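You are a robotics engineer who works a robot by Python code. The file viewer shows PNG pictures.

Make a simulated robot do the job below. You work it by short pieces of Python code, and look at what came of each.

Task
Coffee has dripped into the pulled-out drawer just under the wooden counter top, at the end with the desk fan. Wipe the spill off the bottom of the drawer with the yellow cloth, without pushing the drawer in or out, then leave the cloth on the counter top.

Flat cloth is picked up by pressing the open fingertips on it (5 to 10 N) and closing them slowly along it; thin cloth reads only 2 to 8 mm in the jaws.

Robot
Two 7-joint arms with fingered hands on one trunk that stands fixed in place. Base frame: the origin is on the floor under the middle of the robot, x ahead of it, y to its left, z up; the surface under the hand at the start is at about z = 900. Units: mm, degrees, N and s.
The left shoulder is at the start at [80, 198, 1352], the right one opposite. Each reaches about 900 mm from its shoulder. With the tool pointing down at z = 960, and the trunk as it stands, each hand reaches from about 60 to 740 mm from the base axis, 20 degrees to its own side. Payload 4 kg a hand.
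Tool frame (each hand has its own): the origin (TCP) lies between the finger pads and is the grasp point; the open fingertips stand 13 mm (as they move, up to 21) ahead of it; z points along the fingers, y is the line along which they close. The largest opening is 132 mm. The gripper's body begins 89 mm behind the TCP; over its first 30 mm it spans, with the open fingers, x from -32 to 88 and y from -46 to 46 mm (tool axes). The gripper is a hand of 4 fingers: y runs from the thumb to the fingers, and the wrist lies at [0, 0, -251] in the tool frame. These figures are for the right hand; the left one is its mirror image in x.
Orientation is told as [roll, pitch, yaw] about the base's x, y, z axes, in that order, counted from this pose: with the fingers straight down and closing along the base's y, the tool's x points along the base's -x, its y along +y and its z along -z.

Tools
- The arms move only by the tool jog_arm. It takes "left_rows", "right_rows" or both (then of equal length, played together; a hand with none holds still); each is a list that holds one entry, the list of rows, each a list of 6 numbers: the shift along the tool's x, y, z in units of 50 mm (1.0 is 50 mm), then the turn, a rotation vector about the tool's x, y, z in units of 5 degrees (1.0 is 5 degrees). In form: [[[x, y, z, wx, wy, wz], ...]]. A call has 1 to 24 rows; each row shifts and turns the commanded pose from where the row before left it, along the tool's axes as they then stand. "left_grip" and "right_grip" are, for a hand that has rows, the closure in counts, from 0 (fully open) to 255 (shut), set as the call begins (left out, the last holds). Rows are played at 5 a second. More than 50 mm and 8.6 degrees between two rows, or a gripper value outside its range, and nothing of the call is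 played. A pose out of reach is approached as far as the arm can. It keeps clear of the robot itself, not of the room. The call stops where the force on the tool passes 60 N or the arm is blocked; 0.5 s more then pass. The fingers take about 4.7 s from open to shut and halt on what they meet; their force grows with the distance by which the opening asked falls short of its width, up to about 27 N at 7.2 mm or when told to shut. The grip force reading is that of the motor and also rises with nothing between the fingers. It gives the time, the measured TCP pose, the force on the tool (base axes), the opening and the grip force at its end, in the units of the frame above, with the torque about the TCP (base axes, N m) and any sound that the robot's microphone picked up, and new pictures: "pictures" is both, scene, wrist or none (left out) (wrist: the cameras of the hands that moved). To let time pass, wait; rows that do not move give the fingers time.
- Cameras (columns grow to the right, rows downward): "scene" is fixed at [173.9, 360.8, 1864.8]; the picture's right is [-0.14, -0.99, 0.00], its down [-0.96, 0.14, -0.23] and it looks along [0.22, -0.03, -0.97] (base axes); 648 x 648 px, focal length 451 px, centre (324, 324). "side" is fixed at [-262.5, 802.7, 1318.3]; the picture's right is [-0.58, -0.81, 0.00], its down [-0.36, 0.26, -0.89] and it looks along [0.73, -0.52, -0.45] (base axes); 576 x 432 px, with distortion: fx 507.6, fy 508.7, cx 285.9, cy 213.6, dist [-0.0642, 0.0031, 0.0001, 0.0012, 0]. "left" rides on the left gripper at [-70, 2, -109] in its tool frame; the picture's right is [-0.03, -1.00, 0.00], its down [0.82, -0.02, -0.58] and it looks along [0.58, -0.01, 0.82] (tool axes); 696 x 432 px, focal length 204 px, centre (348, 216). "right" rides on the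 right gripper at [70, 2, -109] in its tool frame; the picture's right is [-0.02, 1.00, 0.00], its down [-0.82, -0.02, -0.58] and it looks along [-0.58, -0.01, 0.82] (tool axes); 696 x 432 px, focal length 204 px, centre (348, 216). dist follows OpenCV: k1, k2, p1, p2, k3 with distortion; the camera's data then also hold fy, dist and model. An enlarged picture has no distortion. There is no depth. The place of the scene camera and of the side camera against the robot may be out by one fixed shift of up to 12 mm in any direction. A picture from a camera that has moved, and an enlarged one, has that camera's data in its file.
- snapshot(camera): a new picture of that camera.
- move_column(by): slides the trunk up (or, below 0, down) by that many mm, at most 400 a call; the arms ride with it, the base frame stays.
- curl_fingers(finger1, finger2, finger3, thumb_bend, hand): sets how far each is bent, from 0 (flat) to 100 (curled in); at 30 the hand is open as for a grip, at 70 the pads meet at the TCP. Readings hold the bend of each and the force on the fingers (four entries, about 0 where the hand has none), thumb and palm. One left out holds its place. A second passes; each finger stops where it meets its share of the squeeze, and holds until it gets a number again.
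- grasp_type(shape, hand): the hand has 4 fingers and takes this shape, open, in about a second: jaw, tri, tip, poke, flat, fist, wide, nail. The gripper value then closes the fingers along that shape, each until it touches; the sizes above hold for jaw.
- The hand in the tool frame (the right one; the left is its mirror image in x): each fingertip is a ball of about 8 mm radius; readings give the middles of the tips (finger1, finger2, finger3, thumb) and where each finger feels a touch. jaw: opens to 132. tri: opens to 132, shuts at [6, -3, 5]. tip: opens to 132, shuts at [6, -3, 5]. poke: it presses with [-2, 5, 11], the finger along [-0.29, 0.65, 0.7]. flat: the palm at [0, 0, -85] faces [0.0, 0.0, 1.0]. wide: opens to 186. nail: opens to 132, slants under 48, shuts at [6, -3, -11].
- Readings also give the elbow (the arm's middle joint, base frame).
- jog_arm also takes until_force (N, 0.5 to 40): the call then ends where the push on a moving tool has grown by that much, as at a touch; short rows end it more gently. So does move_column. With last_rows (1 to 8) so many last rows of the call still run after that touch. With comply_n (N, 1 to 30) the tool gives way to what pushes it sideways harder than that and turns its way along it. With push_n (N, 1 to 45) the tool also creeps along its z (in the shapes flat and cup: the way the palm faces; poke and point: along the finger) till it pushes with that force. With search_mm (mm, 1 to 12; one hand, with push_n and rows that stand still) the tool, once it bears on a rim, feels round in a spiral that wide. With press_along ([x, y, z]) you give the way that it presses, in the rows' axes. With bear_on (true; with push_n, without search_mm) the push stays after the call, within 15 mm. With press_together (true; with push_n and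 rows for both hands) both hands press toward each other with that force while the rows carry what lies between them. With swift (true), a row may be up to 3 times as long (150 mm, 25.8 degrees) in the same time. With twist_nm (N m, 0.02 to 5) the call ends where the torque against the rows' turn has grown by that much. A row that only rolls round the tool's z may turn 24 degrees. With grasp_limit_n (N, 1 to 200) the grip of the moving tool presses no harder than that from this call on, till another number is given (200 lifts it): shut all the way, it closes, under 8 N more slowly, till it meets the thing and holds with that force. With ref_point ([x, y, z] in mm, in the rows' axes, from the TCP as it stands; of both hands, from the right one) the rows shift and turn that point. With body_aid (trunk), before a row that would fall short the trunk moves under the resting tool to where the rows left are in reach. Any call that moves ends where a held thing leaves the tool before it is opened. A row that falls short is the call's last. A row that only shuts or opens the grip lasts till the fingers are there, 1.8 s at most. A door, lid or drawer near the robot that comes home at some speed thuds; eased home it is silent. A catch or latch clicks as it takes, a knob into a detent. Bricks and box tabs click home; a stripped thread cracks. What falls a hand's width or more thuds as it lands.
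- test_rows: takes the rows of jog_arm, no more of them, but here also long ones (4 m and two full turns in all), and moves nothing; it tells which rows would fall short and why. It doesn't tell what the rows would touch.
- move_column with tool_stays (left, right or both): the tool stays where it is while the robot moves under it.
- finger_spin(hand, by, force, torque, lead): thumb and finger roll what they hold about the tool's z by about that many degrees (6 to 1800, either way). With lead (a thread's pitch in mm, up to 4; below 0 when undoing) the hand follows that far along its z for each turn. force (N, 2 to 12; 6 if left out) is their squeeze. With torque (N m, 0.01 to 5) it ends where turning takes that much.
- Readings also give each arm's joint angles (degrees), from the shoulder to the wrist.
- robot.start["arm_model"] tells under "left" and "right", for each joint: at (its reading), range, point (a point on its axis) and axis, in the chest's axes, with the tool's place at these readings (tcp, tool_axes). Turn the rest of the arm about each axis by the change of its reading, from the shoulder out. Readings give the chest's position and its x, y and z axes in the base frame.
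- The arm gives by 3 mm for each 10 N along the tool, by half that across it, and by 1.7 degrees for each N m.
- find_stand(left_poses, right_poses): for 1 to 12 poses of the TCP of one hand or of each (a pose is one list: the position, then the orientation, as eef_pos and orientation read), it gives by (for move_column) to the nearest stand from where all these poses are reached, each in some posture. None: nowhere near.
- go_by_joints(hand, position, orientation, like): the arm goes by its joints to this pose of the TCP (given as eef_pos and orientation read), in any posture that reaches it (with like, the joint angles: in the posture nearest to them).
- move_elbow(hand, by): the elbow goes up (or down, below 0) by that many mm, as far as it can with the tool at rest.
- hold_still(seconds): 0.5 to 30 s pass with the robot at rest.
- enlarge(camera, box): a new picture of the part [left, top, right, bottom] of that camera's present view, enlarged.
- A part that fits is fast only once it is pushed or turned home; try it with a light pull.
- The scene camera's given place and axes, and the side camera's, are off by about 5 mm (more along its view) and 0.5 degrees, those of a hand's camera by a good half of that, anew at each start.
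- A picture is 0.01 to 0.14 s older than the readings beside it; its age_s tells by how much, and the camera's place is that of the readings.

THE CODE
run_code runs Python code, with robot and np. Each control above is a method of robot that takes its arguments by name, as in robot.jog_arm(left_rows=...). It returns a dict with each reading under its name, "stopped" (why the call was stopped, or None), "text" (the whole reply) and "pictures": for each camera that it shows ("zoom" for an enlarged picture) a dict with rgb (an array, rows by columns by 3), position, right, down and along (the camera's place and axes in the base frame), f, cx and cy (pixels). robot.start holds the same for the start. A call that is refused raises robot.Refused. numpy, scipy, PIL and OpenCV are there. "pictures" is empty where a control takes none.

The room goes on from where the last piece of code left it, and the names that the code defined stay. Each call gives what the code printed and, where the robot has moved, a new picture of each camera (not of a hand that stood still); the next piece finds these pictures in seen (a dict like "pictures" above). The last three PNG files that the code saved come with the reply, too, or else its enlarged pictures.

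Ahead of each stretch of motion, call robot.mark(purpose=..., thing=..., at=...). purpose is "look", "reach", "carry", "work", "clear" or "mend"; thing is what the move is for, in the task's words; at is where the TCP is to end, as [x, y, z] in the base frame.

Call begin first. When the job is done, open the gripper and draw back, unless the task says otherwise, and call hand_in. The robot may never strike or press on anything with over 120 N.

Request:
begin()

```text
The code runs in /workdir/runs/start0.
time_s: 0.0
left_eef_pos: [681.6, 198.3, 944.4]
left_orientation: [-0.1, 0.0, 0.0]
left_ft_force: [0.4, 0.4, 0.1]
left_ft_torque: [-0.01, 0.0, 0.01]
left_width: 131.7
left_grasp_force: 0.1
left_shape: jaw
left_bend: [30.0, 30.0, 30.0, 30.0]
left_finger forces: [0.0, 0.1, 0.0, 0.0, 0.0, 0.0]
left_fingertips: [[-18.1, 73.5, 4.6], [18.1, 74.5, 5.4], [17.4, -74.2, 4.7], [-18.7, -74.2, 4.7]]
left_joint angles: [0.0, 52.1, 2.4, 45.9, 136.4, 124.6, -133.6]
left_elbow: [370.9, 197.9, 1181.0]
right_eef_pos: [640.8, 27.2, 1045.9]
right_orientation: [0.0, -0.1, 0.0]
right_ft_force: [0.1, 0.2, 0.4]
right_ft_torque: [0.03, -0.03, 0.0]
right_width: 131.7
right_grasp_force: 0.0
right_shape: jaw
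right_bend: [30.0, 30.0, 30.0, 30.0]
right_finger forces: [0.1, 0.0, 0.1, 0.1, 0.1, 0.1]
right_fingertips: [[17.9, 73.3, 4.8], [-17.3, 74.0, 5.6], [-18.6, -74.1, 4.9], [17.6, -74.3, 4.6]]
right_joint angles: [-22.0, 60.0, -2.9, 57.2, 116.9, 151.5, 48.9]
right_elbow: [363.0, -83.6, 1206.1]
trunk travel left (down, up): [-762.0, 78.0]
chest position: [5.3, 1.0, 1351.7]
chest axes: [[1.0, 0.0004, -0.0039], [-0.0004, 1.0, -0.0008], [0.0039, 0.0008, 1.0]]
at 0 s; pictures: scene, right, left, side
```

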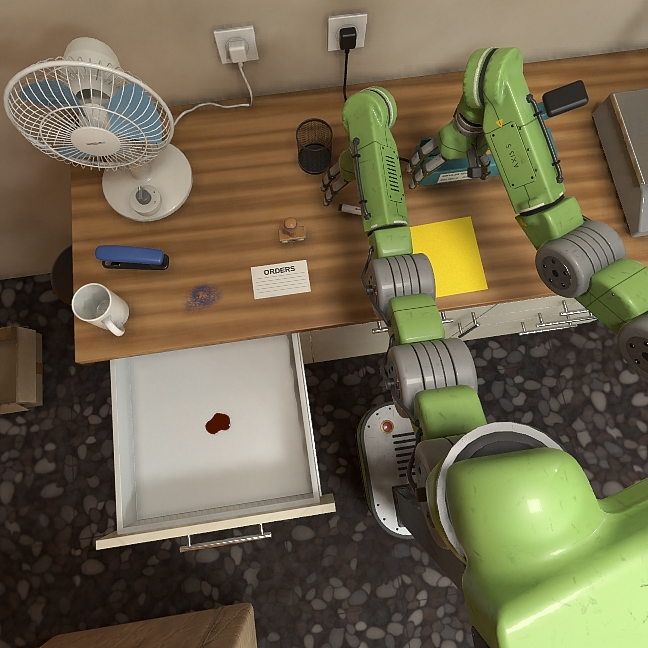

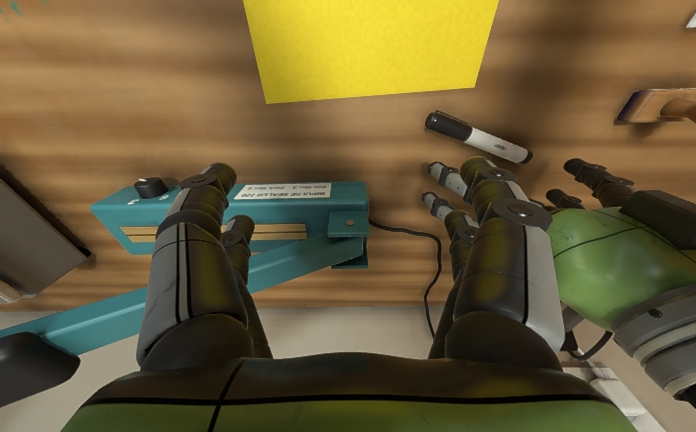

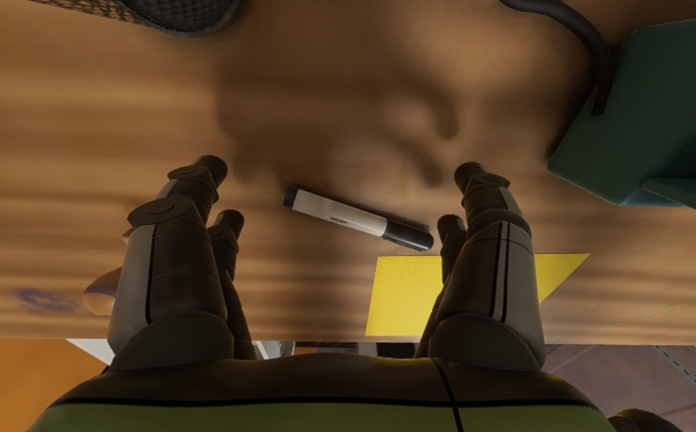

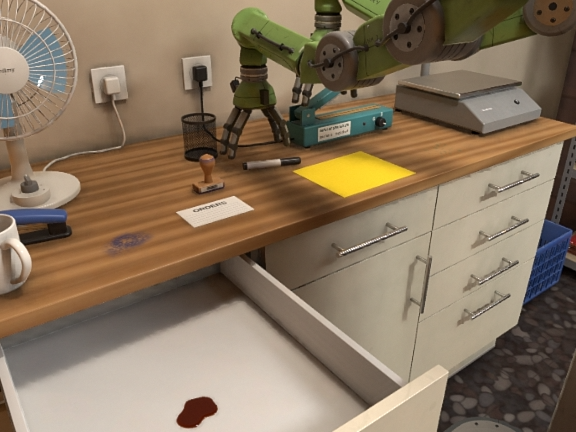

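```python
import numpy as np, cv2
from PIL import Image
S=robot.start
print(S.keys())
for k,p in S['pictures'].items():
    print(k,{a:(b if a!='rgb' else b.shape) for a,b in p.items()})
print(S['arm_model'])
z=robot.enlarge(camera='scene',box=[80,300,350,570]); print(z['text'])
z2=robot.enlarge(camera='side',box=[0,216,288,432])
z3=robot.enlarge(camera='side',box=[200,80,440,260])
```

```text
dict_keys(['stopped', 'text', 'time_s', 'left_eef_pos', 'left_orientation', 'left_ft_force', 'left_ft_torque', 'left_width', 'left_grasp_force', 'left_shape', 'left_bend', 'left_finger forces', 'left_fingertips', 'left_joint angles', 'left_elbow', 'right_eef_pos', 'right_orientation', 'right_ft_force', 'right_ft_torque', 'right_width', 'right_grasp_force', 'right_shape', 'right_bend', 'right_finger forces', 'right_fingertips', 'right_joint angles', 'right_elbow', 'trunk travel left (down, up)', 'chest position', 'chest axes', 'pictures', 'arm_model'])
scene {'position': array([ 173.9,  360.8, 1864.8]), 'right': array([-0.1444, -0.9895,  0.    ]), 'down': array([-0.964 ,  0.1407, -0.2258]), 'along': array([ 0.2234, -0.0326, -0.9742]), 'f': 451.1, 'cx': 324.0, 'cy': 324.0, 'age_s': 0.089, 'rgb': (648, 648, 3)}
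right {'position': array([ 572.8,   29.1, 1153.3]), 'right': array([ 2.420e-02,  9.997e-01, -4.000e-04]), 'down': array([ 0.816 , -0.0195,  0.5777]), 'along': array([ 0.5775, -0.0143, -0.8162]), 'f': 203.9, 'cx': 348.0, 'cy': 216.0, 'age_s': 0.092, 'rgb': (432, 696, 3)}
left {'position': array([ 750.7,  198.8, 1054.3]), 'right': array([ 2.610e-02, -9.997e-01,  5.000e-04]), 'down': array([-0.8157, -0.021 ,  0.5781]), 'along': array([-0.5779, -0.0155, -0.816 ]), 'f': 203.9, 'cx': 348.0, 'cy': 216.0, 'age_s': 0.097, 'rgb': (432, 696, 3)}
side {'position': array([-262.5,  802.7, 1318.3]), 'right': array([-0.5832, -0.8123,  0.    ]), 'down': array([-0.3633,  0.2608, -0.8944]), 'along': array([ 0.7266, -0.5217, -0.4472]), 'f': 507.6, 'cx': 285.9, 'cy': 213.6, 'fy': 508.7, 'dist': array([-0.0642,  0.0031,  0.0001,  0.0012,  0.    ]), 'model': 'radial', 'age_s': 0.103, 'rgb': (432, 576, 3)}
{'left': {'at': [0.0, 52.06, 2.36, 45.86, 136.4, 124.6, -133.59], 'range': [[-107.0, 107.0], [-66.0, 124.0], [-26.0, 95.0], [2.0, 147.0], [-164.0, 164.0], [-164.0, 164.0], [-172.0, 172.0]], 'point': [[74.3, 196.4, 100.6], [74.7, 196.5, 0.6], [207.6, 196.6, -102.2], [365.4, 196.6, -170.0], [468.0, 196.6, -187.6], [672.0, 196.6, -149.7], [672.4, 196.6, -219.7]], 'axis': [[-0.0039, -0.0008, 1.0], [-0.0001, -1.0, -0.0008], [-0.0001, -1.0, -0.0008], [-0.0001, -1.0, -0.0008], [-0.9832, 0.0002, -0.1824], [-0.6006, 0.6268, 0.4964], [-0.0068, -0.0005, 1.0]], 'slides': [False, False, False, False, False, False, False], 'tcp': [673.7, 196.7, -401.1], 'tool_axes': [[-1.0, -0.0002, -0.0068], [-0.0002, 1.0, 0.0005], [0.0068, 0.0005, -1.0]]}, 'right': {'at': [-21.96, 59.99, -2.86, 57.17, 116.89, 151.48, 48.88], 'range': [[-107.0, 107.0], [-66.0, 124.0], [-26.0, 95.0], [2.0, 147.0], [-164.0, 164.0], [-164.0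, 164.0], [-172.0, 172.0]], 'point': [[74.3, -198.6, 100.3], [74.7, -198.6, 0.3], [209.9, -144.1, -83.1], [359.1, -84.0, -143.4], [455.4, -45.2, -135.6], [630.4, 25.4, -49.5], [630.9, 25.5, -119.5]], 'axis': [[0.0039, 0.0008, -1.0], [0.3739, -0.9275, 0.0008], [0.3739, -0.9275, 0.0008], [0.3739, -0.9275, 0.0008], [0.8437, 0.3405, 0.4151], [0.573, 0.6529, -0.4953], [0.0071, 0.0013, -1.0]], 'slides': [False, False, False, False, False, False, False], 'tcp': [632.2, 25.8, -300.8], 'tool_axes': [[-1.0, 0.0, -0.0071], [0.0, 1.0, 0.0013], [0.0071, 0.0013, -1.0]]}}
2.40 times; it has an f, cx and cy of its own
at 0 s; pictures: 002_zoom.png, 003_zoom.png, 004_zoom.png
```

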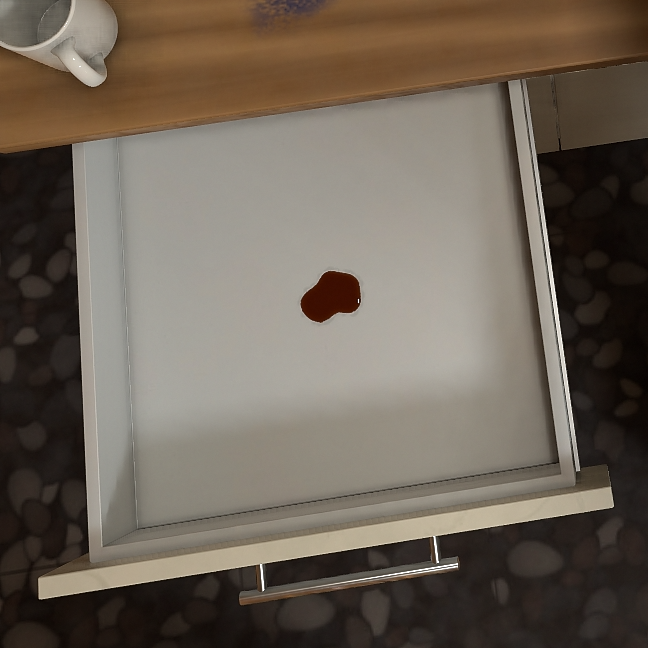

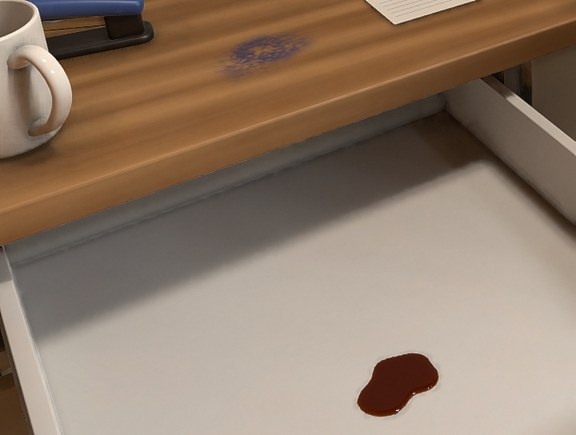

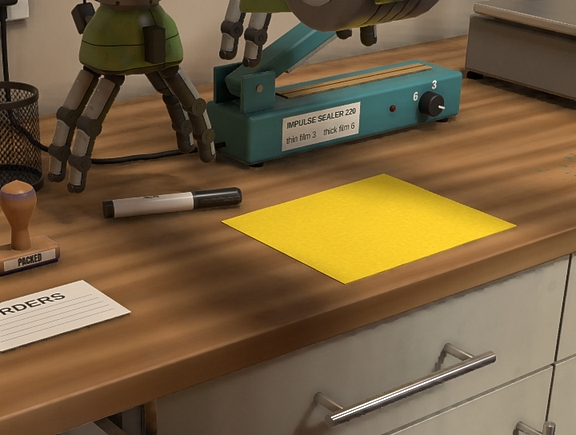

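```python
def ray(p,u,v):
    f=p['f']; fy=p.get('fy',f)
    if p.get('dist') is not None:
        K=np.array([[f,0,p['cx']],[0,fy,p['cy']],[0,0,1]])
        x,y=cv2.undistortPoints(np.array([[[u,v]]],float),K,np.array(p['dist']))[0,0]
    else:
        x=(u-p['cx'])/f; y=(v-p['cy'])/fy
    d=np.array(p['along'])+x*np.array(p['right'])+y*np.array(p['down'])
    return np.array(p['position'],float),d/np.linalg.norm(d)
def onz(p,u,v,z):
    o,d=ray(p,u,v); return o+d*(z-o[2])/d[2]
def tri(*obs):
    A=np.zeros((3,3));b=np.zeros(3);R=[]
    for p,u,v in obs:
        o,d=ray(p,u,v);M=np.eye(3)-np.outer(d,d);A+=M;b+=M@o;R.append((M,o))
    X=np.linalg.solve(A,b)
    return X.round(1),[round(float(np.linalg.norm(M@(X-o))),1) for M,o in R]
def proj(p,X):
    r=np.array(X,float)-p['position']; z=r@p['along']; x=r@p['right']/z;y=r@p['down']/z
    if p.get('dist') is not None:
        k1,k2,p1,p2,k3=p['dist'];r2=x*x+y*y;g=1+k1*r2+k2*r2*r2
        x,y=x*g+2*p1*x*y+p2*(r2+2*x*x),y*g+p1*(r2+2*y*y)+2*p2*x*y
    return np.array([p['cx']+p['f']*x,p['cy']+p.get('fy',p['f'])*y])
np.set_printoptions(precision=1,suppress=True)
P=S['pictures'];sc=P['scene'];sd=P['side'];L0=P['left'];R0=P['right']
Z1=z['pictures']['zoom'];Z2=z2['pictures']['zoom'];Z3=z3['pictures']['zoom']
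def redmask(p):
    a=p['rgb'].astype(int)
    return ((a[...,0]>2.0*a[...,1])&(a[...,0]>35)&(a[...,1]<50)).astype(np.uint8)
def big(m):
    n,l,st,c=cv2.connectedComponentsWithStats(m);i=1+np.argmax(st[1:,4]);return (l==i).astype(np.uint8),c[i],st[i]
m1,c1,s1=big(redmask(Z1));m2,c2,s2=big(redmask(Z2));print(c1,s1,c2,s2)
print('spill',tri((Z1,*c1),(Z2,*c2)))
print('cloth far right',tri((sc,471,216),(Z3,384,174),(R0,267,103),(L0,590,253)))
print('cloth far right',tri((sc,471,216),(Z3,384,174)),tri((R0,267,103),(L0,590,253)))
print('cloth near right',tri((sc,488,289),(Z3,517,225)))
print('cloth far left',tri((Z3,221,221),(R0,476,88),(L0,378,256)))
print('cloth near left',tri((Z3,345,283),(L0,365,335)))
for n,p,pts in [('sc',sc,[(471,216),(488,289)]),('Z3',Z3,[(384,174),(517,225),(221,221),(345,283)]),('R',R0,[(267,103),(476,88)]),('L',L0,[(590,253),(378,256),(365,335)])]:
    print(n,[onz(p,*q,901) for q in pts])
print('counter edge',[onz(sc,*q,900) for q in [(76,363),(300,331),(540,297)]])
print('marker',tri((L0,287,196),(R0,531,158),(Z3,104,209)),tri((L0,432,243),(R0,428,120),(Z3,241,197)))
print('front corner',tri((Z1,608,465),(sd,438,366)),tri((Z1,612,487),(sd,448,372)))
```

```text
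[331.1 296.3] [ 301  272   59   50 2073] [396.3 383.4] [ 358  354   80   62 3121]
spill (array([222.2, 610.7, 755.1]), [0.5, 0.5])
cloth far right (array([602.1, -54.1, 897.3]), [5.7, 7.8, 7.5, 6.9])
cloth far right (array([604.9, -50.4, 891.1]), [0.2, 0.2]) (array([599.6, -61. , 900.4]), [1.3, 1.3])
cloth near right (array([423.2, -48.7, 893.6]), [0.1, 0.1])
cloth far left (array([590.6, 166.2, 896.3]), [5.8, 0.7, 5.4])
cloth near left (array([416.4, 167. , 898.2]), [5.2, 5.2])
sc [array([600.4, -46.4, 901. ]), array([421.4, -45.5, 901. ])]
Z3 [array([585. , -30.5, 901. ]), array([411.1, -33.9, 901. ]), array([578.1, 181.7, 901. ]), array([407.4, 180.1, 901. ])]
R [array([598.5, -59.9, 901. ]), array([590. , 162.9, 901. ])]
L [array([600.8, -61.4, 901. ]), array([590.5, 162.4, 901. ]), array([413.8, 163.2, 901. ])]
counter edge [array([387. , 869.1, 900. ]), array([387.2, 382.7, 900. ]), array([ 386.8, -156.2,  900. ])]
marker (array([664.8, 252.5, 903.3]), [4.6, 2.5, 3.1]) (array([619.7, 119. , 903.4]), [7.5, 1.0, 8.0])
front corner (array([ 31.3, 356.2, 847.3]), [7.3, 7.3]) (array([ 14. , 356.3, 850. ]), [6.1, 6.1])
at 0 s; pictures: none, as the robot has not moved
```

```python
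from scipy.spatial.transform import Rotation as Rot, Slerp
RD=np.diag([-1.,1,-1])
def Rof(o): return Rot.from_euler('xyz',o,degrees=True).as_matrix()@RD
def mkrows(p0,o0,poses):
    p=np.array(p0,float);R=Rof(o0);rows=[]
    for q,o in poses:
        q=np.array(q,float);R2=Rof(o)
        rows.append(list(map(float,np.r_[R.T@(q-p)/50,np.degrees(Rot.from_matrix(R.T@R2).as_rotvec())/5])))
        p,R=q,R2
    return rows
off=np.array([-4,-11,8.])
print('floor corners',[onz(Z1,*q,755)+off for q in [(138,528),(558,462),(118,138),(500,84)]])
print('wall tops',[onz(Z1,*q,835)+off for q in [(103,546),(560,474),(85,143),(509,82)]])
print('front',[onz(Z1,*q,855)+off for q in [(38,577),(611,487),(39,599),(613,507)]])
cs,_=cv2.findContours(m1,cv2.RETR_EXTERNAL,cv2.CHAIN_APPROX_NONE)
sp=np.array([onz(Z1,*q[0],755)+off for q in cs[0]]);print(sp.min(0),sp.max(0))
p0=S['left_eef_pos'];o0=S['left_orientation']
for tgt,yaw in [([505,51,915],0),([505,70,915],0),([505,90,915],0),([505,110,915],0)]:
    r=robot.test_rows(left_rows=[mkrows(p0,o0,[([tgt[0],tgt[1],955],[0,0,yaw]),(tgt,[0,0,yaw])])]);print(tgt,r['text'])
for yaw in (0,45,70,90):
    r=robot.test_rows(left_rows=[mkrows(p0,o0,[([480,200,1050],[0,0,0]),([380,450,1050],[0,0,yaw/2]),([218,600,1000],[0,0,yaw]),([218,600,775],[0,0,yaw]),([160,600,775],[0,0,yaw]),([280,600,775],[0,0,yaw]),([218,680,775],[0,0,yaw]),([218,520,775],[0,0,yaw])])]);print(yaw,r['text'])
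```

```text
floor corners [array([ 29.4, 802.7, 763. ]), array([ 30.4, 397.2, 763. ]), array([409.8, 803.6, 763. ]), array([409.3, 405.4, 763. ])]
wall tops [array([ 29.1, 801.5, 843. ]), array([ 30.2, 393.4, 843. ]), array([392.2, 802.5, 843. ]), array([392.7, 392.5, 843. ])]
front [array([ 15. , 849.2, 863. ]), array([ 15.8, 349.8, 863. ]), array([ -2.7, 848.9, 863. ]), array([ -0.7, 350.5, 863. ])]
[195.8 572.  763. ] [242.9 630.8 763. ]
[505, 51, 915] left hand would fall short: row 1, 2 (row 1: the arm would meet the other arm; short by 18.0 mm and 0.0 degrees; another posture of the arm reaches the last pose; with body_aid the robot looks for a place from which the rows are in reach)
left fingertips at the last pose, as now bent (base frame): [[520.0, 124.0, 912.0], [484.0, 124.0, 912.0], [484.0, -24.0, 912.0], [520.0, -24.0, 912.0]]
[505, 70, 915] every row is in reach
left fingertips at the last pose, as now bent (base frame): [[520.0, 143.0, 912.0], [484.0, 143.0, 912.0], [484.0, -5.0, 912.0], [520.0, -5.0, 912.0]]
[505, 90, 915] every row is in reach
left fingertips at the last pose, as now bent (base frame): [[520.0, 163.0, 912.0], [484.0, 163.0, 912.0], [484.0, 15.0, 912.0], [520.0, 15.0, 912.0]]
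[505, 110, 915] every row is in reach
left fingertips at the last pose, as now bent (base frame): [[520.0, 183.0, 912.0], [484.0, 183.0, 912.0], [484.0, 35.0, 912.0], [520.0, 35.0, 912.0]]
0 left hand would fall short: row 1, 2, 3, 4, 5, 6, 7, 8 (row 1: joint 3, 6 at its end (1 is at the shoulder); short by 5.0 mm and 0.0 degrees; another posture of the arm reaches the last pose; with body_aid the robot looks for a place from which the rows are in reach)
left fingertips at the last pose, as now bent (base frame): [[233.0, 593.0, 773.0], [197.0, 593.0, 773.0], [197.0, 445.0, 772.0], [233.0, 445.0, 772.0]]
45 left hand would fall short: row 1, 2, 3 (row 1: joint 3, 6 at its end (1 is at the shoulder); short by 5.0 mm and 0.0 degrees; another posture of the arm reaches the last pose; with body_aid the robot looks for a place from which the rows are in reach)
left fingertips at the last pose, as now bent (base frame): [[176.0, 584.0, 773.0], [150.0, 559.0, 773.0], [255.0, 454.0, 772.0], [280.0, 480.0, 772.0]]
70 left hand would fall short: row 1, 2, 3 (row 1: joint 3, 6 at its end (1 is at the shoulder); short by 5.0 mm and 0.0 degrees; another posture of the arm reaches the last pose; with body_aid the robot looks for a place from which the rows are in reach)
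left fingertips at the last pose, as now bent (base frame): [[152.0, 561.0, 773.0], [140.0, 528.0, 772.0], [279.0, 477.0, 772.0], [291.0, 511.0, 773.0]]
90 left hand would fall short: row 1, 2, 3 (row 1: joint 3, 6 at its end (1 is at the shoulder); short by 5.0 mm and 0.0 degrees; another posture of the arm reaches the last pose; with body_aid the robot looks for a place from which the rows are in reach)
left fingertips at the last pose, as now bent (base frame): [[141.0, 537.0, 773.0], [141.0, 501.0, 772.0], [289.0, 501.0, 772.0], [289.0, 537.0, 773.0]]
at 0 s; pictures: scene, side
```

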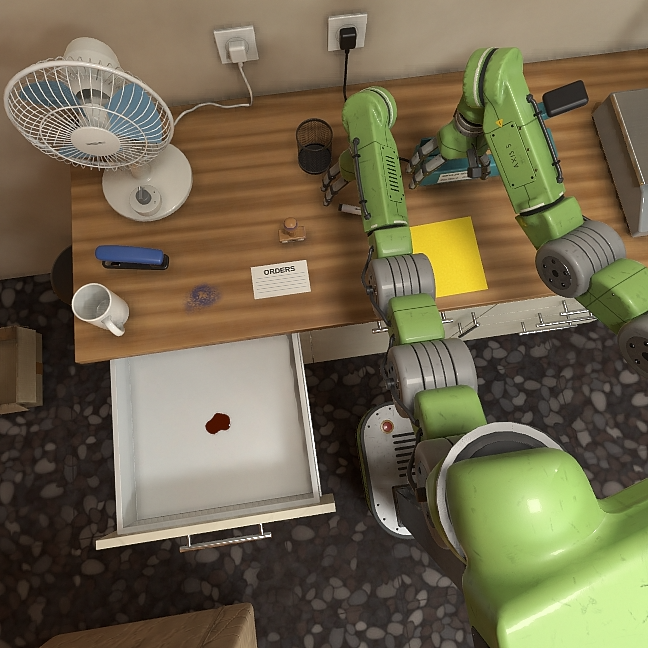

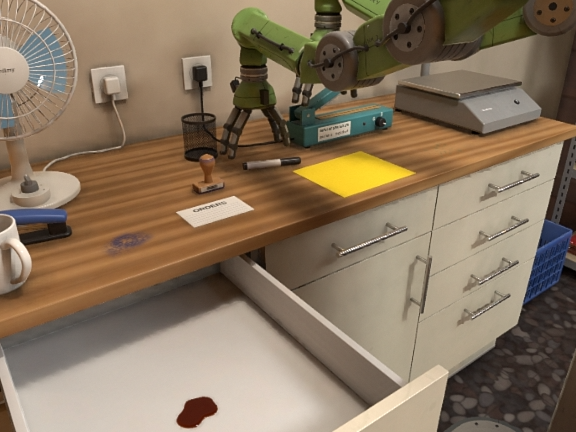

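```python
from math import comb
def bez(ctrl,n,ease=True):
    C=np.array(ctrl,float);k=len(C)-1
    t=np.linspace(0,1,400);B=sum(comb(k,i)*(t**i*(1-t)**(k-i))[:,None]*C[i] for i in range(k+1))
    s=np.r_[0,np.cumsum(np.linalg.norm(np.diff(B[:,:3],axis=0),axis=1))];s/=s[-1]
    u=np.arange(1,n+1)/n
    if ease: u=0.3*u+0.7*(3*u*u-2*u**3)
    return np.array([np.interp(u,s,B[:,j]) for j in range(B.shape[1])]).T
def poses_of(A): return [(a[:3],[0,0,a[3]]) for a in A]
A=bez([[*p0,0],[580,205,975],[503,110,970],[503,74,930]] and [[*p0,0],[580,205,975,0],[503,100,970,0],[503,74,930,0]],10)
print(A)
rows=mkrows(p0,o0,poses_of(A));print(robot.test_rows(left_rows=[rows])['text'])
for yaw in (20,30,40):
  for h in (1020,):
    B=[[560,170,965,0],[503,74,930,0],[503,74,912,0],[503,85,960,0],[500,130,h,0],[470,280,h,yaw*.2],[380,450,h,yaw*.5],[260,600,980,yaw*.9],[218,700,880,yaw],[218,660,775,yaw],[218,530,775,yaw],[190,530,775,yaw],[190,670,775,yaw],[250,670,775,yaw]]
    print(yaw,h,robot.test_rows(left_rows=[mkrows(p0,o0,poses_of(np.array(B,float)))])['text'])
```

```text
[[670.  198.6 947.8   0. ]
 [650.5 196.9 952.9   0. ]
 [625.4 190.9 958.2   0. ]
 [597.7 179.  962.4   0. ]
 [570.3 161.6 964.2   0. ]
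 [545.7 140.4 962.8   0. ]
 [525.7 118.  957.9   0. ]
 [511.7  97.3 949.7   0. ]
 [504.5  81.8 939.    0. ]
 [503.   74.  930.    0. ]]
every row is in reach
left fingertips at the last pose, as now bent (base frame): [[518.0, 147.0, 927.0], [482.0, 147.0, 927.0], [482.0, -1.0, 927.0], [518.0, -1.0, 927.0]]
20 1020 left hand would fall short: row 7, 8, 9 (row 7: joint 3, 7 at its end (1 is at the shoulder); short by 130.0 mm and 4.0 degrees; another posture of the arm reaches the last pose; with body_aid the robot looks for a place from which the rows are in reach)
left fingertips at the last pose, as now bent (base frame): [[239.0, 745.0, 773.0], [205.0, 733.0, 773.0], [256.0, 594.0, 773.0], [290.0, 606.0, 773.0]]
30 1020 left hand would fall short: row 7, 8 (row 7: joint 3, 7 at its end (1 is at the shoulder); short by 109.0 mm and 4.0 degrees; another posture of the arm reaches the last pose; with body_aid the robot looks for a place from which the rows are in reach)
left fingertips at the last pose, as now bent (base frame): [[226.0, 742.0, 773.0], [195.0, 724.0, 773.0], [269.0, 596.0, 773.0], [300.0, 614.0, 773.0]]
40 1020 left hand would fall short: row 7, 8 (row 7: joint 3, 7 at its end (1 is at the shoulder); short by 74.0 mm and 4.0 degrees; another posture of the arm reaches the last pose; with body_aid the robot looks for a place from which the rows are in reach)
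left fingertips at the last pose, as now bent (base frame): [[214.0, 738.0, 773.0], [186.0, 714.0, 773.0], [281.0, 601.0, 773.0], [309.0, 624.0, 773.0]]
at 0 s; pictures: scene, side
```

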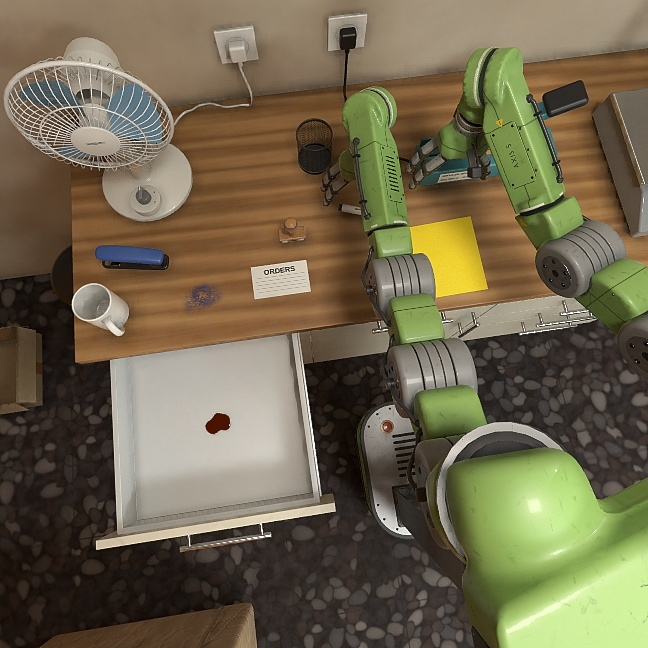

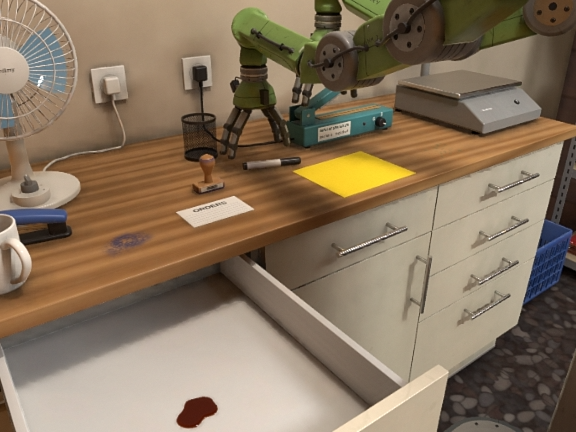

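```python
def show(r):
    for k in ['stopped','time_s','left_eef_pos','left_orientation','left_ft_force','left_ft_torque','left_width','left_grasp_force','left_finger forces','left_fingertips','left_joint angles','chest position']:
        print(k,r.get(k))
    ex=[l for l in r['text'].splitlines() if not l.startswith(('left_','right_','chest','trunk','time_s'))]
    if ex: print(ex)
A=bez([[*p0,0],[580,205,975,0],[506,100,970,0],[506,73,930,0]],10)
rows=mkrows(p0,o0,poses_of(A));t=robot.test_rows(left_rows=[rows])['text'];print(t)
if t.startswith('every'):
    robot.mark(purpose='reach',thing='yellow cloth',at=[504,72,920])
    r=robot.jog_arm(left_rows=[rows],left_grip=60);show(r)
```

```text
every row is in reach
left fingertips at the last pose, as now bent (base frame): [[522.0, 146.0, 927.0], [486.0, 146.0, 927.0], [486.0, -2.0, 927.0], [522.0, -2.0, 927.0]]
stopped None
time_s 3.1
left_eef_pos [505.6, 72.0, 930.1]
left_orientation [-0.1, 0.0, 0.0]
left_ft_force [0.0, -0.7, -0.8]
left_ft_torque [0.0, -0.04, 0.05]
left_width 100.3
left_grasp_force 0.0
left_finger forces [0.0, 0.0, 0.1, 0.0, 0.1, 0.0]
left_fingertips [[-18.1, 58.4, 6.4], [17.0, 57.5, 6.9], [17.9, -58.2, 5.3], [-18.6, -60.0, 5.1]]
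left_joint angles [-16.7, -2.6, 51.7, 62.4, 122.1, 145.2, -131.3]
chest position [4.2, 0.8, 1355.2]
["left joints allow a turn about the tool's z of: [50.0, -320.0]"]
at 3 s; pictures: scene, left, side
```

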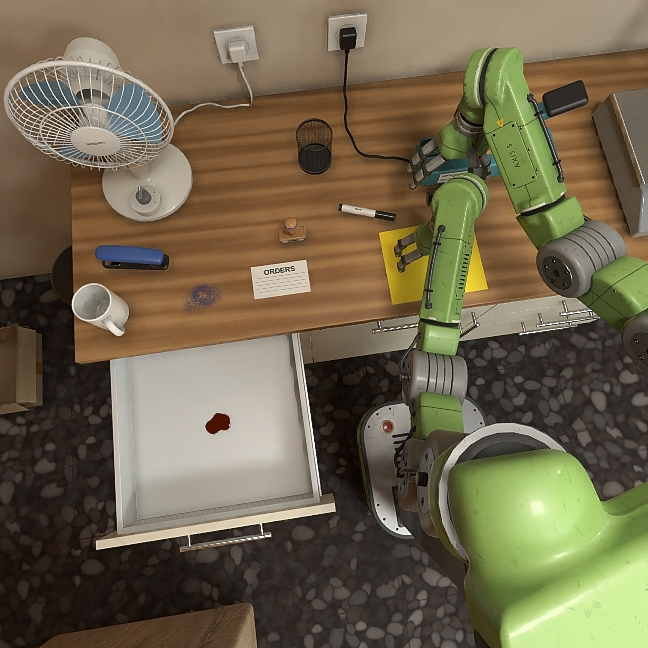

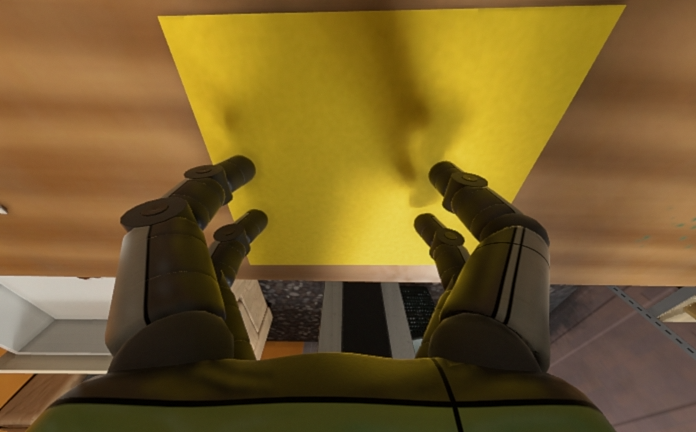

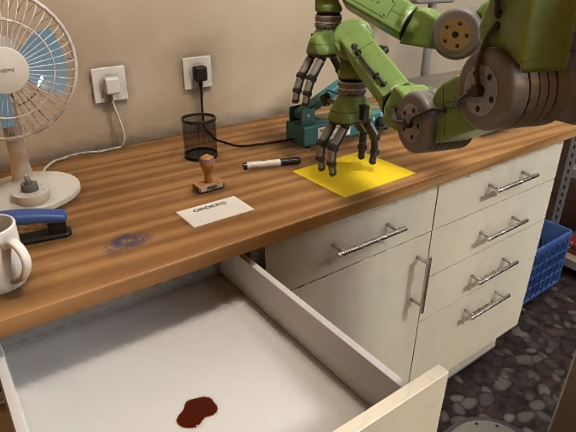

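```python
Lg=seen['left']
robot.mark(purpose='reach',thing='yellow cloth',at=[505,72,913])
r=robot.jog_arm(left_rows=[[[0,0,0.1,0,0,0]]*2+[[0,0,0.05,0,0,0]]*6],until_force=4);show(r)
if r['left_ft_force'][2]>1.5:
    robot.mark(purpose='work',thing='yellow cloth',at=r['left_eef_pos'])
    r=robot.jog_arm(left_rows=[[[0,0,0,0,0,0]]*3],push_n=7);show(r)
    r=robot.jog_arm(left_rows=[[[0,0,0,0,0,0]]*14],left_grip=255,push_n=7);show(r)
```

```text
stopped stopped in row 7 (left hand): the force on the tool changed by as much as was asked; the commanded pose now lies on the row's line, as far along as the tool got
time_s 5.0
left_eef_pos [505.8, 73.0, 915.4]
left_orientation [0.0, 0.0, 0.1]
left_ft_force [-0.4, 0.2, 0.9]
left_ft_torque [0.04, -0.05, -0.02]
left_width 101.4
left_grasp_force 0.1
left_finger forces [0.2, 0.0, 0.0, 0.0, 0.0, 0.1]
left_fingertips [[-18.0, 59.0, 6.2], [17.5, 58.9, 5.8], [17.9, -58.2, 5.3], [-18.6, -60.0, 5.1]]
left_joint angles [-16.5, -2.2, 48.6, 63.5, 124.6, 142.0, -128.9]
chest position [4.3, 0.8, 1355.2]
["left joints allow a turn about the tool's z of: [50.0, -320.0]", "stopped in row 7 (left hand): the force on the tool changed by as much as was asked; the commanded pose now lies on the row's line, as far along as the tool got"]
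at 5 s; pictures: scene, left, side
```

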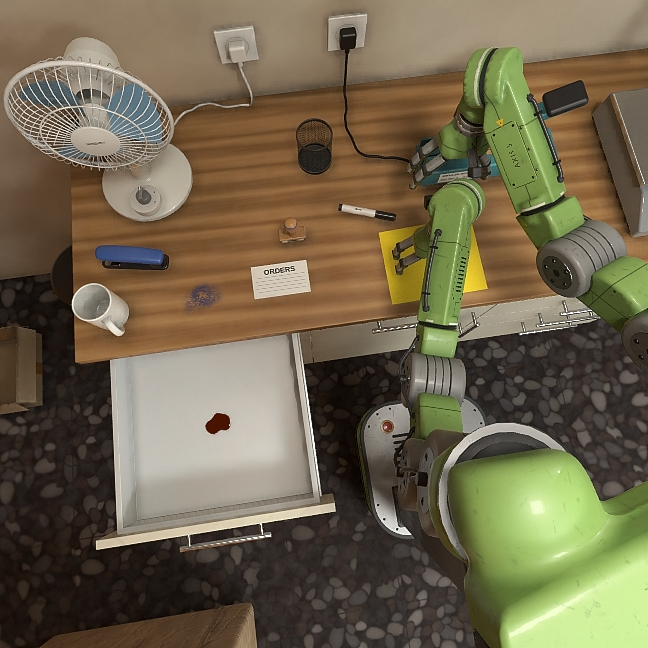

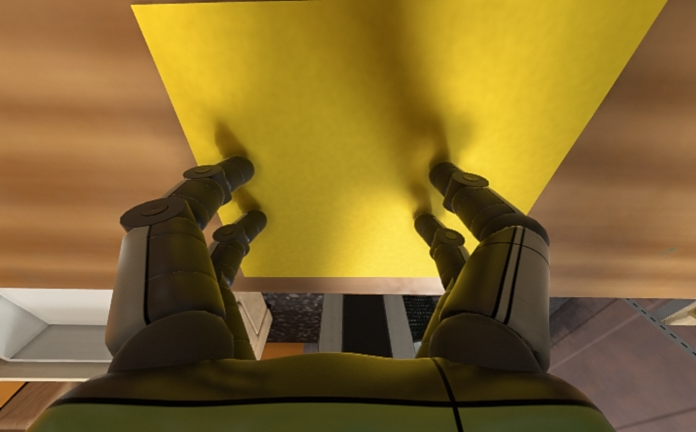

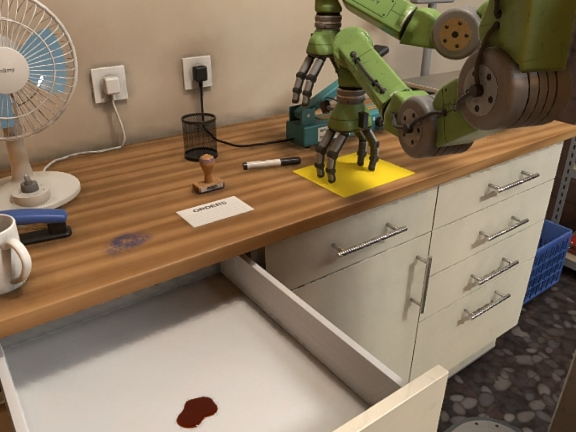

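```python
robot.mark(purpose='work',thing='yellow cloth',at=[506,73,914])
r=robot.jog_arm(left_rows=[[[0,0,0,0,0,0]]*3],push_n=7);show(r)
r=robot.jog_arm(left_rows=[[[0,0,0,0,0,0]]*20],left_grip=255,push_n=7);show(r)
```

```text
stopped None
time_s 6.0
left_eef_pos [503.6, 73.1, 913.6]
left_orientation [-0.1, 0.0, 0.0]
left_ft_force [-1.7, 0.3, 6.5]
left_ft_torque [0.04, 0.1, -0.03]
left_width 101.0
left_grasp_force 0.0
left_finger forces [0.0, 0.0, 0.0, 0.0, 0.0, 0.0]
left_fingertips [[-18.3, 58.4, 5.8], [18.5, 58.7, 5.1], [17.7, -58.4, 5.3], [-18.6, -60.0, 5.1]]
left_joint angles [-16.5, -1.8, 48.1, 63.4, 124.9, 141.6, -128.6]
chest position [2.8, 0.4, 1355.5]
["left joints allow a turn about the tool's z of: [50.0, -320.0]"]
stopped None
time_s 15.0
left_eef_pos [504.7, 71.9, 915.4]
left_orientation [-0.2, -0.1, 0.0]
left_ft_force [1.1, 0.1, 6.8]
left_ft_torque [0.01, 0.07, 0.01]
left_width 0.2
left_grasp_force 27.0
left_finger forces [0.0, 0.0, 0.1, 0.1, 0.0, 0.0]
left_fingertips [[-18.0, 9.9, 5.1], [18.0, 6.4, 4.9], [18.1, -8.5, 4.8], [-18.2, -4.4, 5.0]]
left_joint angles [-16.5, -1.9, 48.2, 63.6, 125.0, 141.6, -128.5]
chest position [3.3, 0.1, 1355.5]
["left joints allow a turn about the tool's z of: [50.0, -320.0]"]
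at 15 s; pictures: scene, left, side
```

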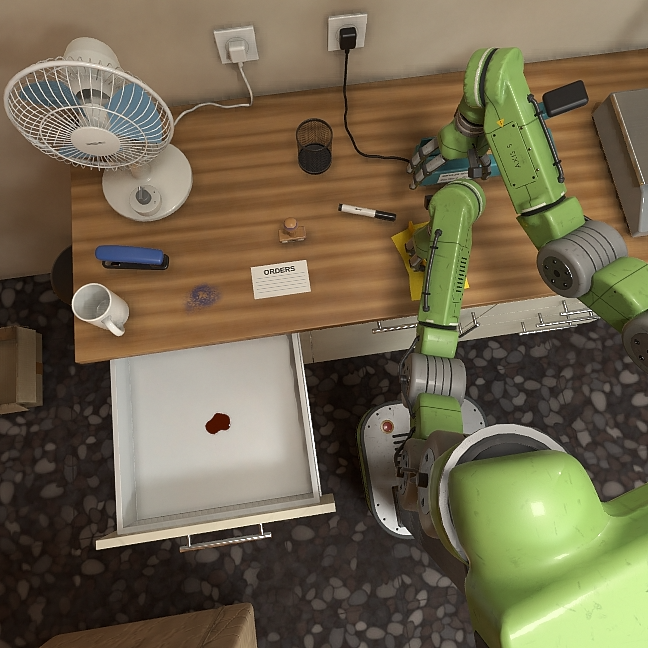

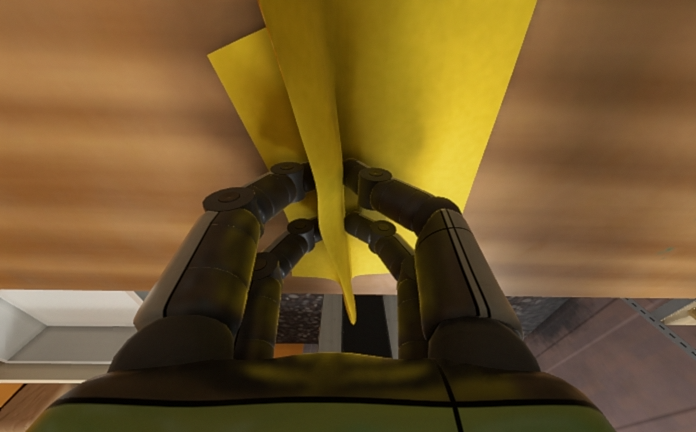

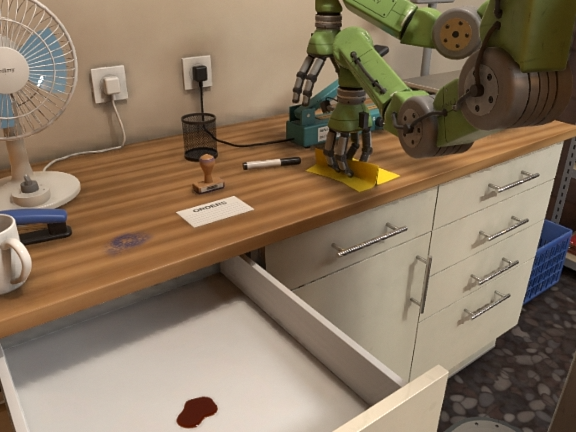

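```python
def cur(r): return r['left_eef_pos'],r['left_orientation']
p,o=cur(r)
A=bez([[*p,0],[505,73,975,0],[503,85,1018,5],[495,160,1018,18]],8)
rows=mkrows(p,o,poses_of(A));t=robot.test_rows(left_rows=[rows])['text'];print(t)
if t.startswith('every'):
    robot.mark(purpose='carry',thing='yellow cloth',at=[250,505,890])
    r=robot.jog_arm(left_rows=[rows]);show(r)
    zz=robot.enlarge(camera='side',box=[220,50,420,200])
```

```text
every row is in reach
left fingertips at the last pose, as now bent (base frame): [[508.0, 175.0, 1010.0], [475.0, 161.0, 1010.0], [480.0, 146.0, 1009.0], [513.0, 161.0, 1009.0]]
stopped None
time_s 17.2
left_eef_pos [495.4, 162.3, 1011.9]
left_orientation [0.4, 0.2, 18.0]
left_ft_force [-0.3, 0.0, -0.1]
left_ft_torque [0.02, -0.03, -0.01]
left_width 0.2
left_grasp_force 26.5
left_finger forces [0.1, 0.0, 0.0, 0.0, 0.1, 0.1]
left_fingertips [[-18.0, 9.9, 5.1], [18.0, 6.4, 4.9], [18.1, -8.4, 4.4], [-19.2, -5.4, 3.7]]
left_joint angles [-5.2, -16.9, 86.8, 44.6, 115.2, 153.1, -131.4]
chest position [4.0, 1.1, 1356.9]
["left joints allow a turn about the tool's z of: [40.0, -310.0]"]
at 17 s; pictures: scene, left, side, 029_zoom.png
```

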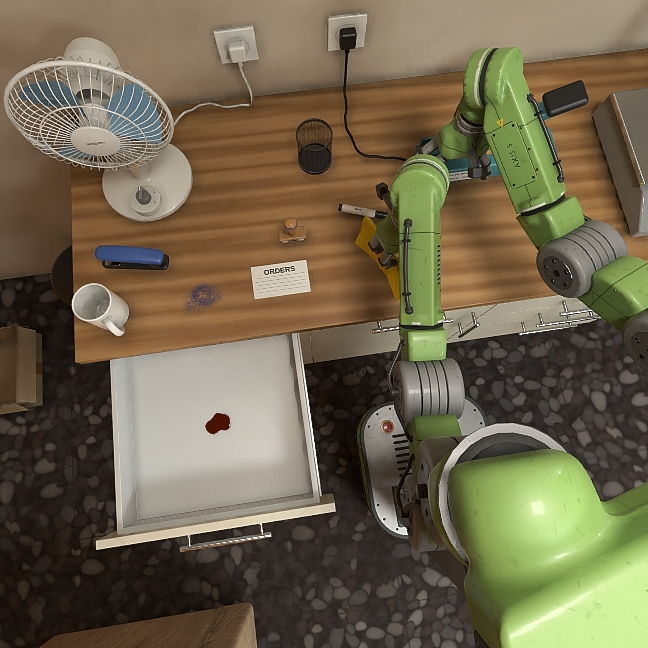

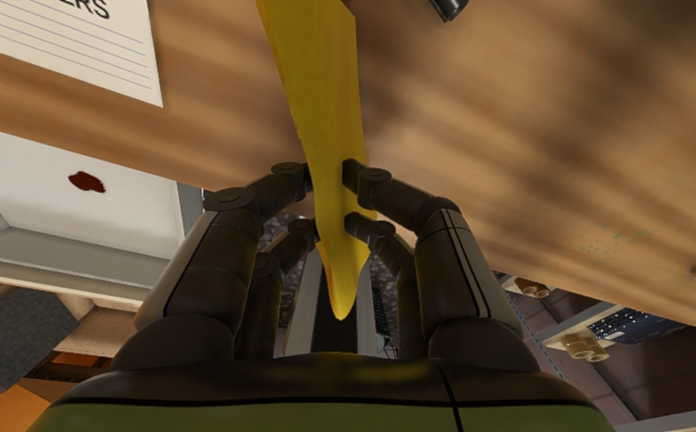

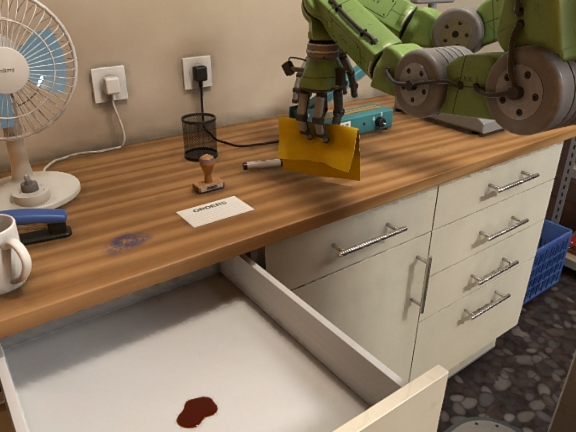

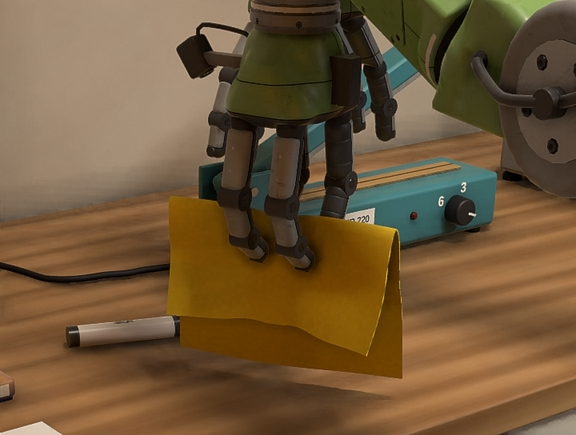

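```python
L1=seen['left'];Z4=zz['pictures']['zoom']
a=L1['rgb'].astype(int);m=((a[...,0]>1.8*a[...,1])&(a[...,1]<50)).astype(np.uint8);m[:,130:]=0;m[:160]=0;m[205:]=0
_,c3,s3=big(m);print(c3,s3)
Z1c=dict(Z1,position=Z1['position']+off);Z2c=dict(Z2,position=Z2['position']+off)
print(tri((Z1c,*c1),(Z2c,*c2),(L1,*c3)),onz(L1,*c3,762))
p,o=cur(r);R=Rof(o)
for q in [(402,378),(181,346),(366,355),(167,317),(170,197),(398,229)]:
    oo,d=ray(Z4,*q);oo=oo+off;n=R[:,1];X=oo+d*((np.array(p)-oo)@n)/(d@n);print(q,X,R.T@(X-p))
print('stamp',tri((sc,290,223),(sd,208,158))[0]+off)
from scipy.interpolate import CubicSpline
def spline(way,n,e=0.6):
    W=np.array(way,float);s=np.r_[0,np.cumsum(np.linalg.norm(np.diff(W[:,:3],axis=0),axis=1))];s/=s[-1]
    cs=CubicSpline(s,W,bc_type='natural');u=np.arange(1,n+1)/n;u=(1-e)*u+e*(3*u*u-2*u**3);return cs(u)
A=spline([[*p,o[2]],[465,290,1018,27],[395,420,1018,38],[300,495,1003,44],[245,500,935,43],[230,495,868,38]],17)
print(A)
B=spline([A[-1],[224,530,820,32],[220,548,782,28]],6)
print(robot.test_rows(left_rows=[mkrows(p,o,poses_of(np.r_[A,B,[[220,700,776,28]]]))])['text'])
```

```text
[ 86.2 181.7] [ 69 172  36  20 411]
(array([219.6, 601.5, 764.2]), [1.9, 3.0, 5.0]) [219.3 609.4 762. ]
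(402, 378) [400.2 131.9 936.1] [99.6  0.  76.1]
(181, 346) [581.6 191.  915.2] [-91.2  -0.   96.4]
(366, 355) [428.1 140.9 946.2] [70.3 -0.  65.9]
(167, 317) [594.4 195.  935.9] [-104.5   -0.    75.7]
(170, 197) [ 591.7  193.4 1030.3] [-101.1   -0.   -18.7]
(398, 229) [ 411.1  134.7 1040.4] [ 88.8  -0.  -28.2]
stamp [608.8 358.7 970.1]
[[ 492.2  178.5 1012.9   19.1]
 [ 487.7  200.8 1014.3   20.6]
 [ 481.8  228.1 1015.8   22.5]
 [ 474.1  259.5 1017.2   24.7]
 [ 463.8  293.7 1018.    27.3]
 [ 450.1  329.7 1018.    30.2]
 [ 432.   366.2 1017.6   33.3]
 [ 408.9  402.2 1017.6   36.5]
 [ 380.1  436.7 1018.7   39.4]
 [ 347.3  466.9 1018.2   41.8]
 [ 314.2  488.8 1010.2   43.5]
 [ 284.   499.4  990.8   44.3]
 [ 260.   501.4  962.9   44.1]
 [ 244.3  499.9  933.2   42.9]
 [ 236.2  497.9  906.3   41.1]
 [ 232.3  496.3  884.2   39.4]
 [ 230.   495.   868.    38. ]]
every row is in reach
left fingertips at the last pose, as now bent (base frame): [[231.0, 715.0, 772.0], [201.0, 695.0, 772.0], [208.0, 682.0, 772.0], [239.0, 702.0, 773.0]]
at 17 s; pictures: scene, side
```

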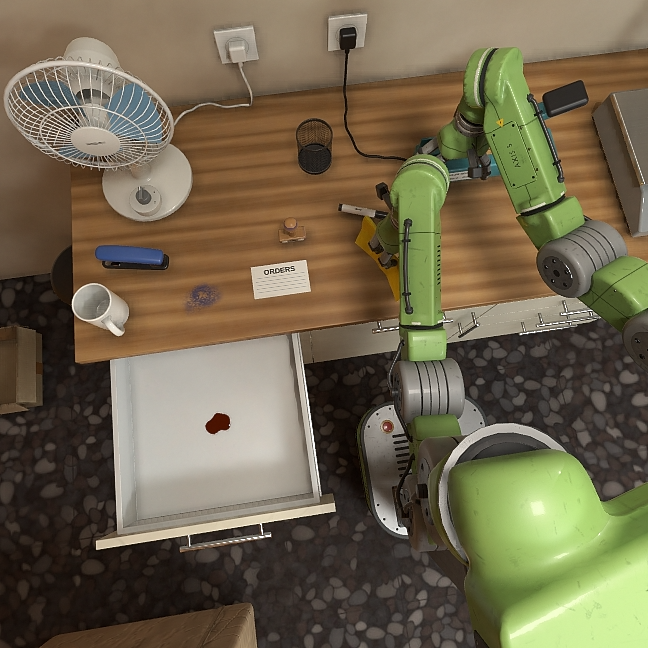

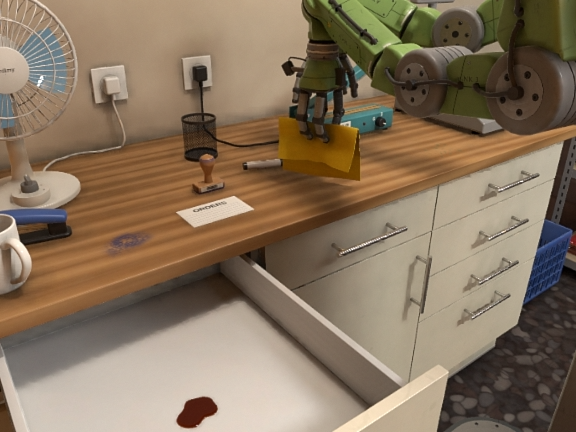

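```python
A=spline([[*p,o[2]],[465,290,1020,27],[395,420,1020,38],[300,495,1005,44],[248,500,935,43],[235,495,868,38]],17)
rows=mkrows(p,o,poses_of(A));t=robot.test_rows(left_rows=[rows])['text'];print(t)
if t.startswith('every'):
    robot.mark(purpose='carry',thing='yellow cloth',at=[235,495,868])
    r=robot.jog_arm(left_rows=[rows]);show(r)
    zz=robot.enlarge(camera='side',box=[130,222,410,432])
```

```text
every row is in reach
left fingertips at the last pose, as now bent (base frame): [[243.0, 512.0, 864.0], [216.0, 487.0, 864.0], [225.0, 475.0, 864.0], [253.0, 501.0, 865.0]]
stopped None
time_s 21.7
left_eef_pos [233.0, 493.7, 870.1]
left_orientation [-0.3, -0.1, 38.0]
left_ft_force [0.8, 0.5, 0.1]
left_ft_torque [0.01, -0.02, 0.01]
left_width 0.2
left_grasp_force 26.8
left_finger forces [0.0, 0.1, 0.1, 0.1, 0.1, 0.1]
left_fingertips [[-18.0, 9.9, 5.1], [18.0, 6.4, 4.9], [18.1, -8.4, 4.4], [-18.8, -3.9, 4.0]]
left_joint angles [63.1, -37.9, 73.9, 63.8, 137.1, 124.0, -158.3]
chest position [3.5, 1.1, 1353.5]
["left joints allow a turn about the tool's z of: [20.0, -350.0]"]
at 22 s; pictures: scene, left, side, 035_zoom.png
```

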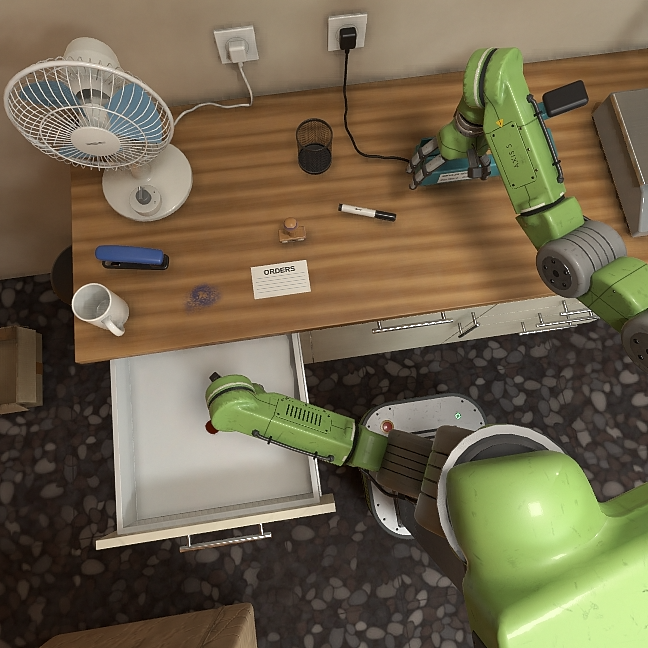

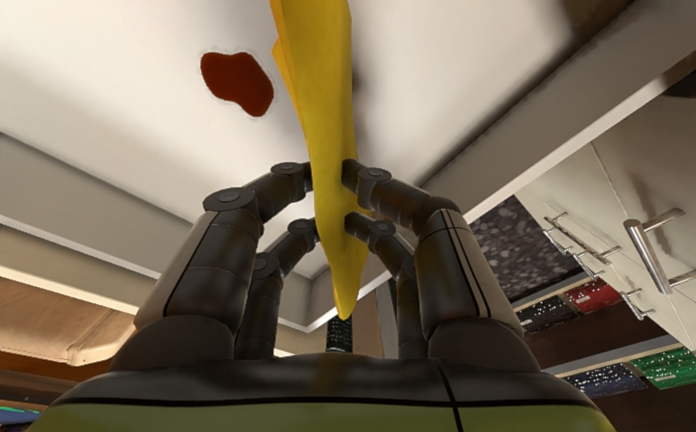

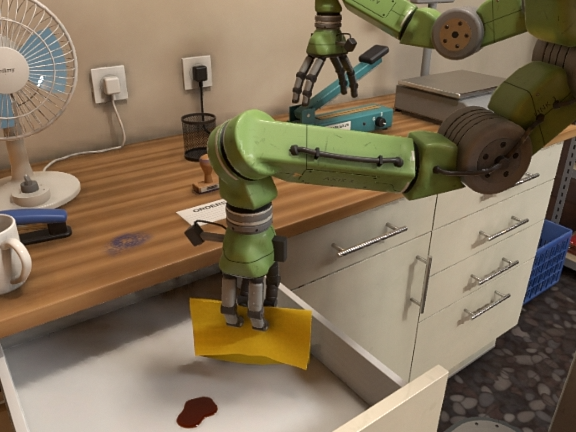

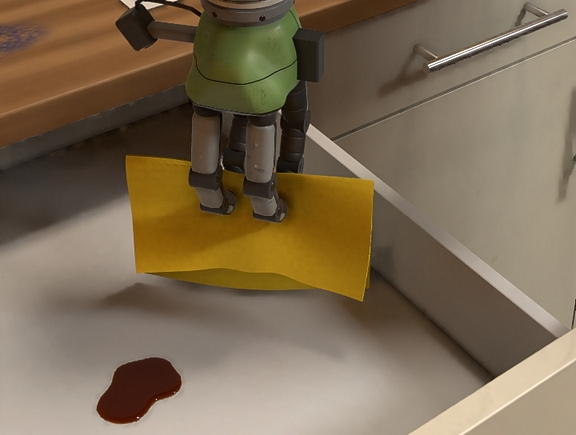

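```python
L2=seen['left'];Z5=zz['pictures']['zoom']
m=redmask(L2);m[:,290:]=0;m[130:]=0
m4,c4,s4=big(m);print(c4,s4)
print(tri((Z1c,*c1),(Z2c,*c2),(L1,*c3),(L2,*c4)),tri((L1,*c3),(L2,*c4)),tri((Z2c,*c2),(L2,*c4)))
cs,_=cv2.findContours(m4,cv2.RETR_EXTERNAL,cv2.CHAIN_APPROX_NONE)
sp=np.array([onz(L2,*q[0],763) for q in cs[0]]);print(sp.min(0),sp.max(0))
```

```text
[237.9  80.7] [ 201   53   72   63 3040]
(array([219.6, 603.6, 764.7]), [3.8, 4.7, 3.4, 5.5]) (array([219.2, 610.1, 761.6]), [0.3, 0.3]) (array([218.5, 604.4, 765.8]), [5.0, 5.0])
[196.4 580.3 763. ] [243.2 639.3 763. ]
at 22 s; pictures: none, as the robot has not moved
```

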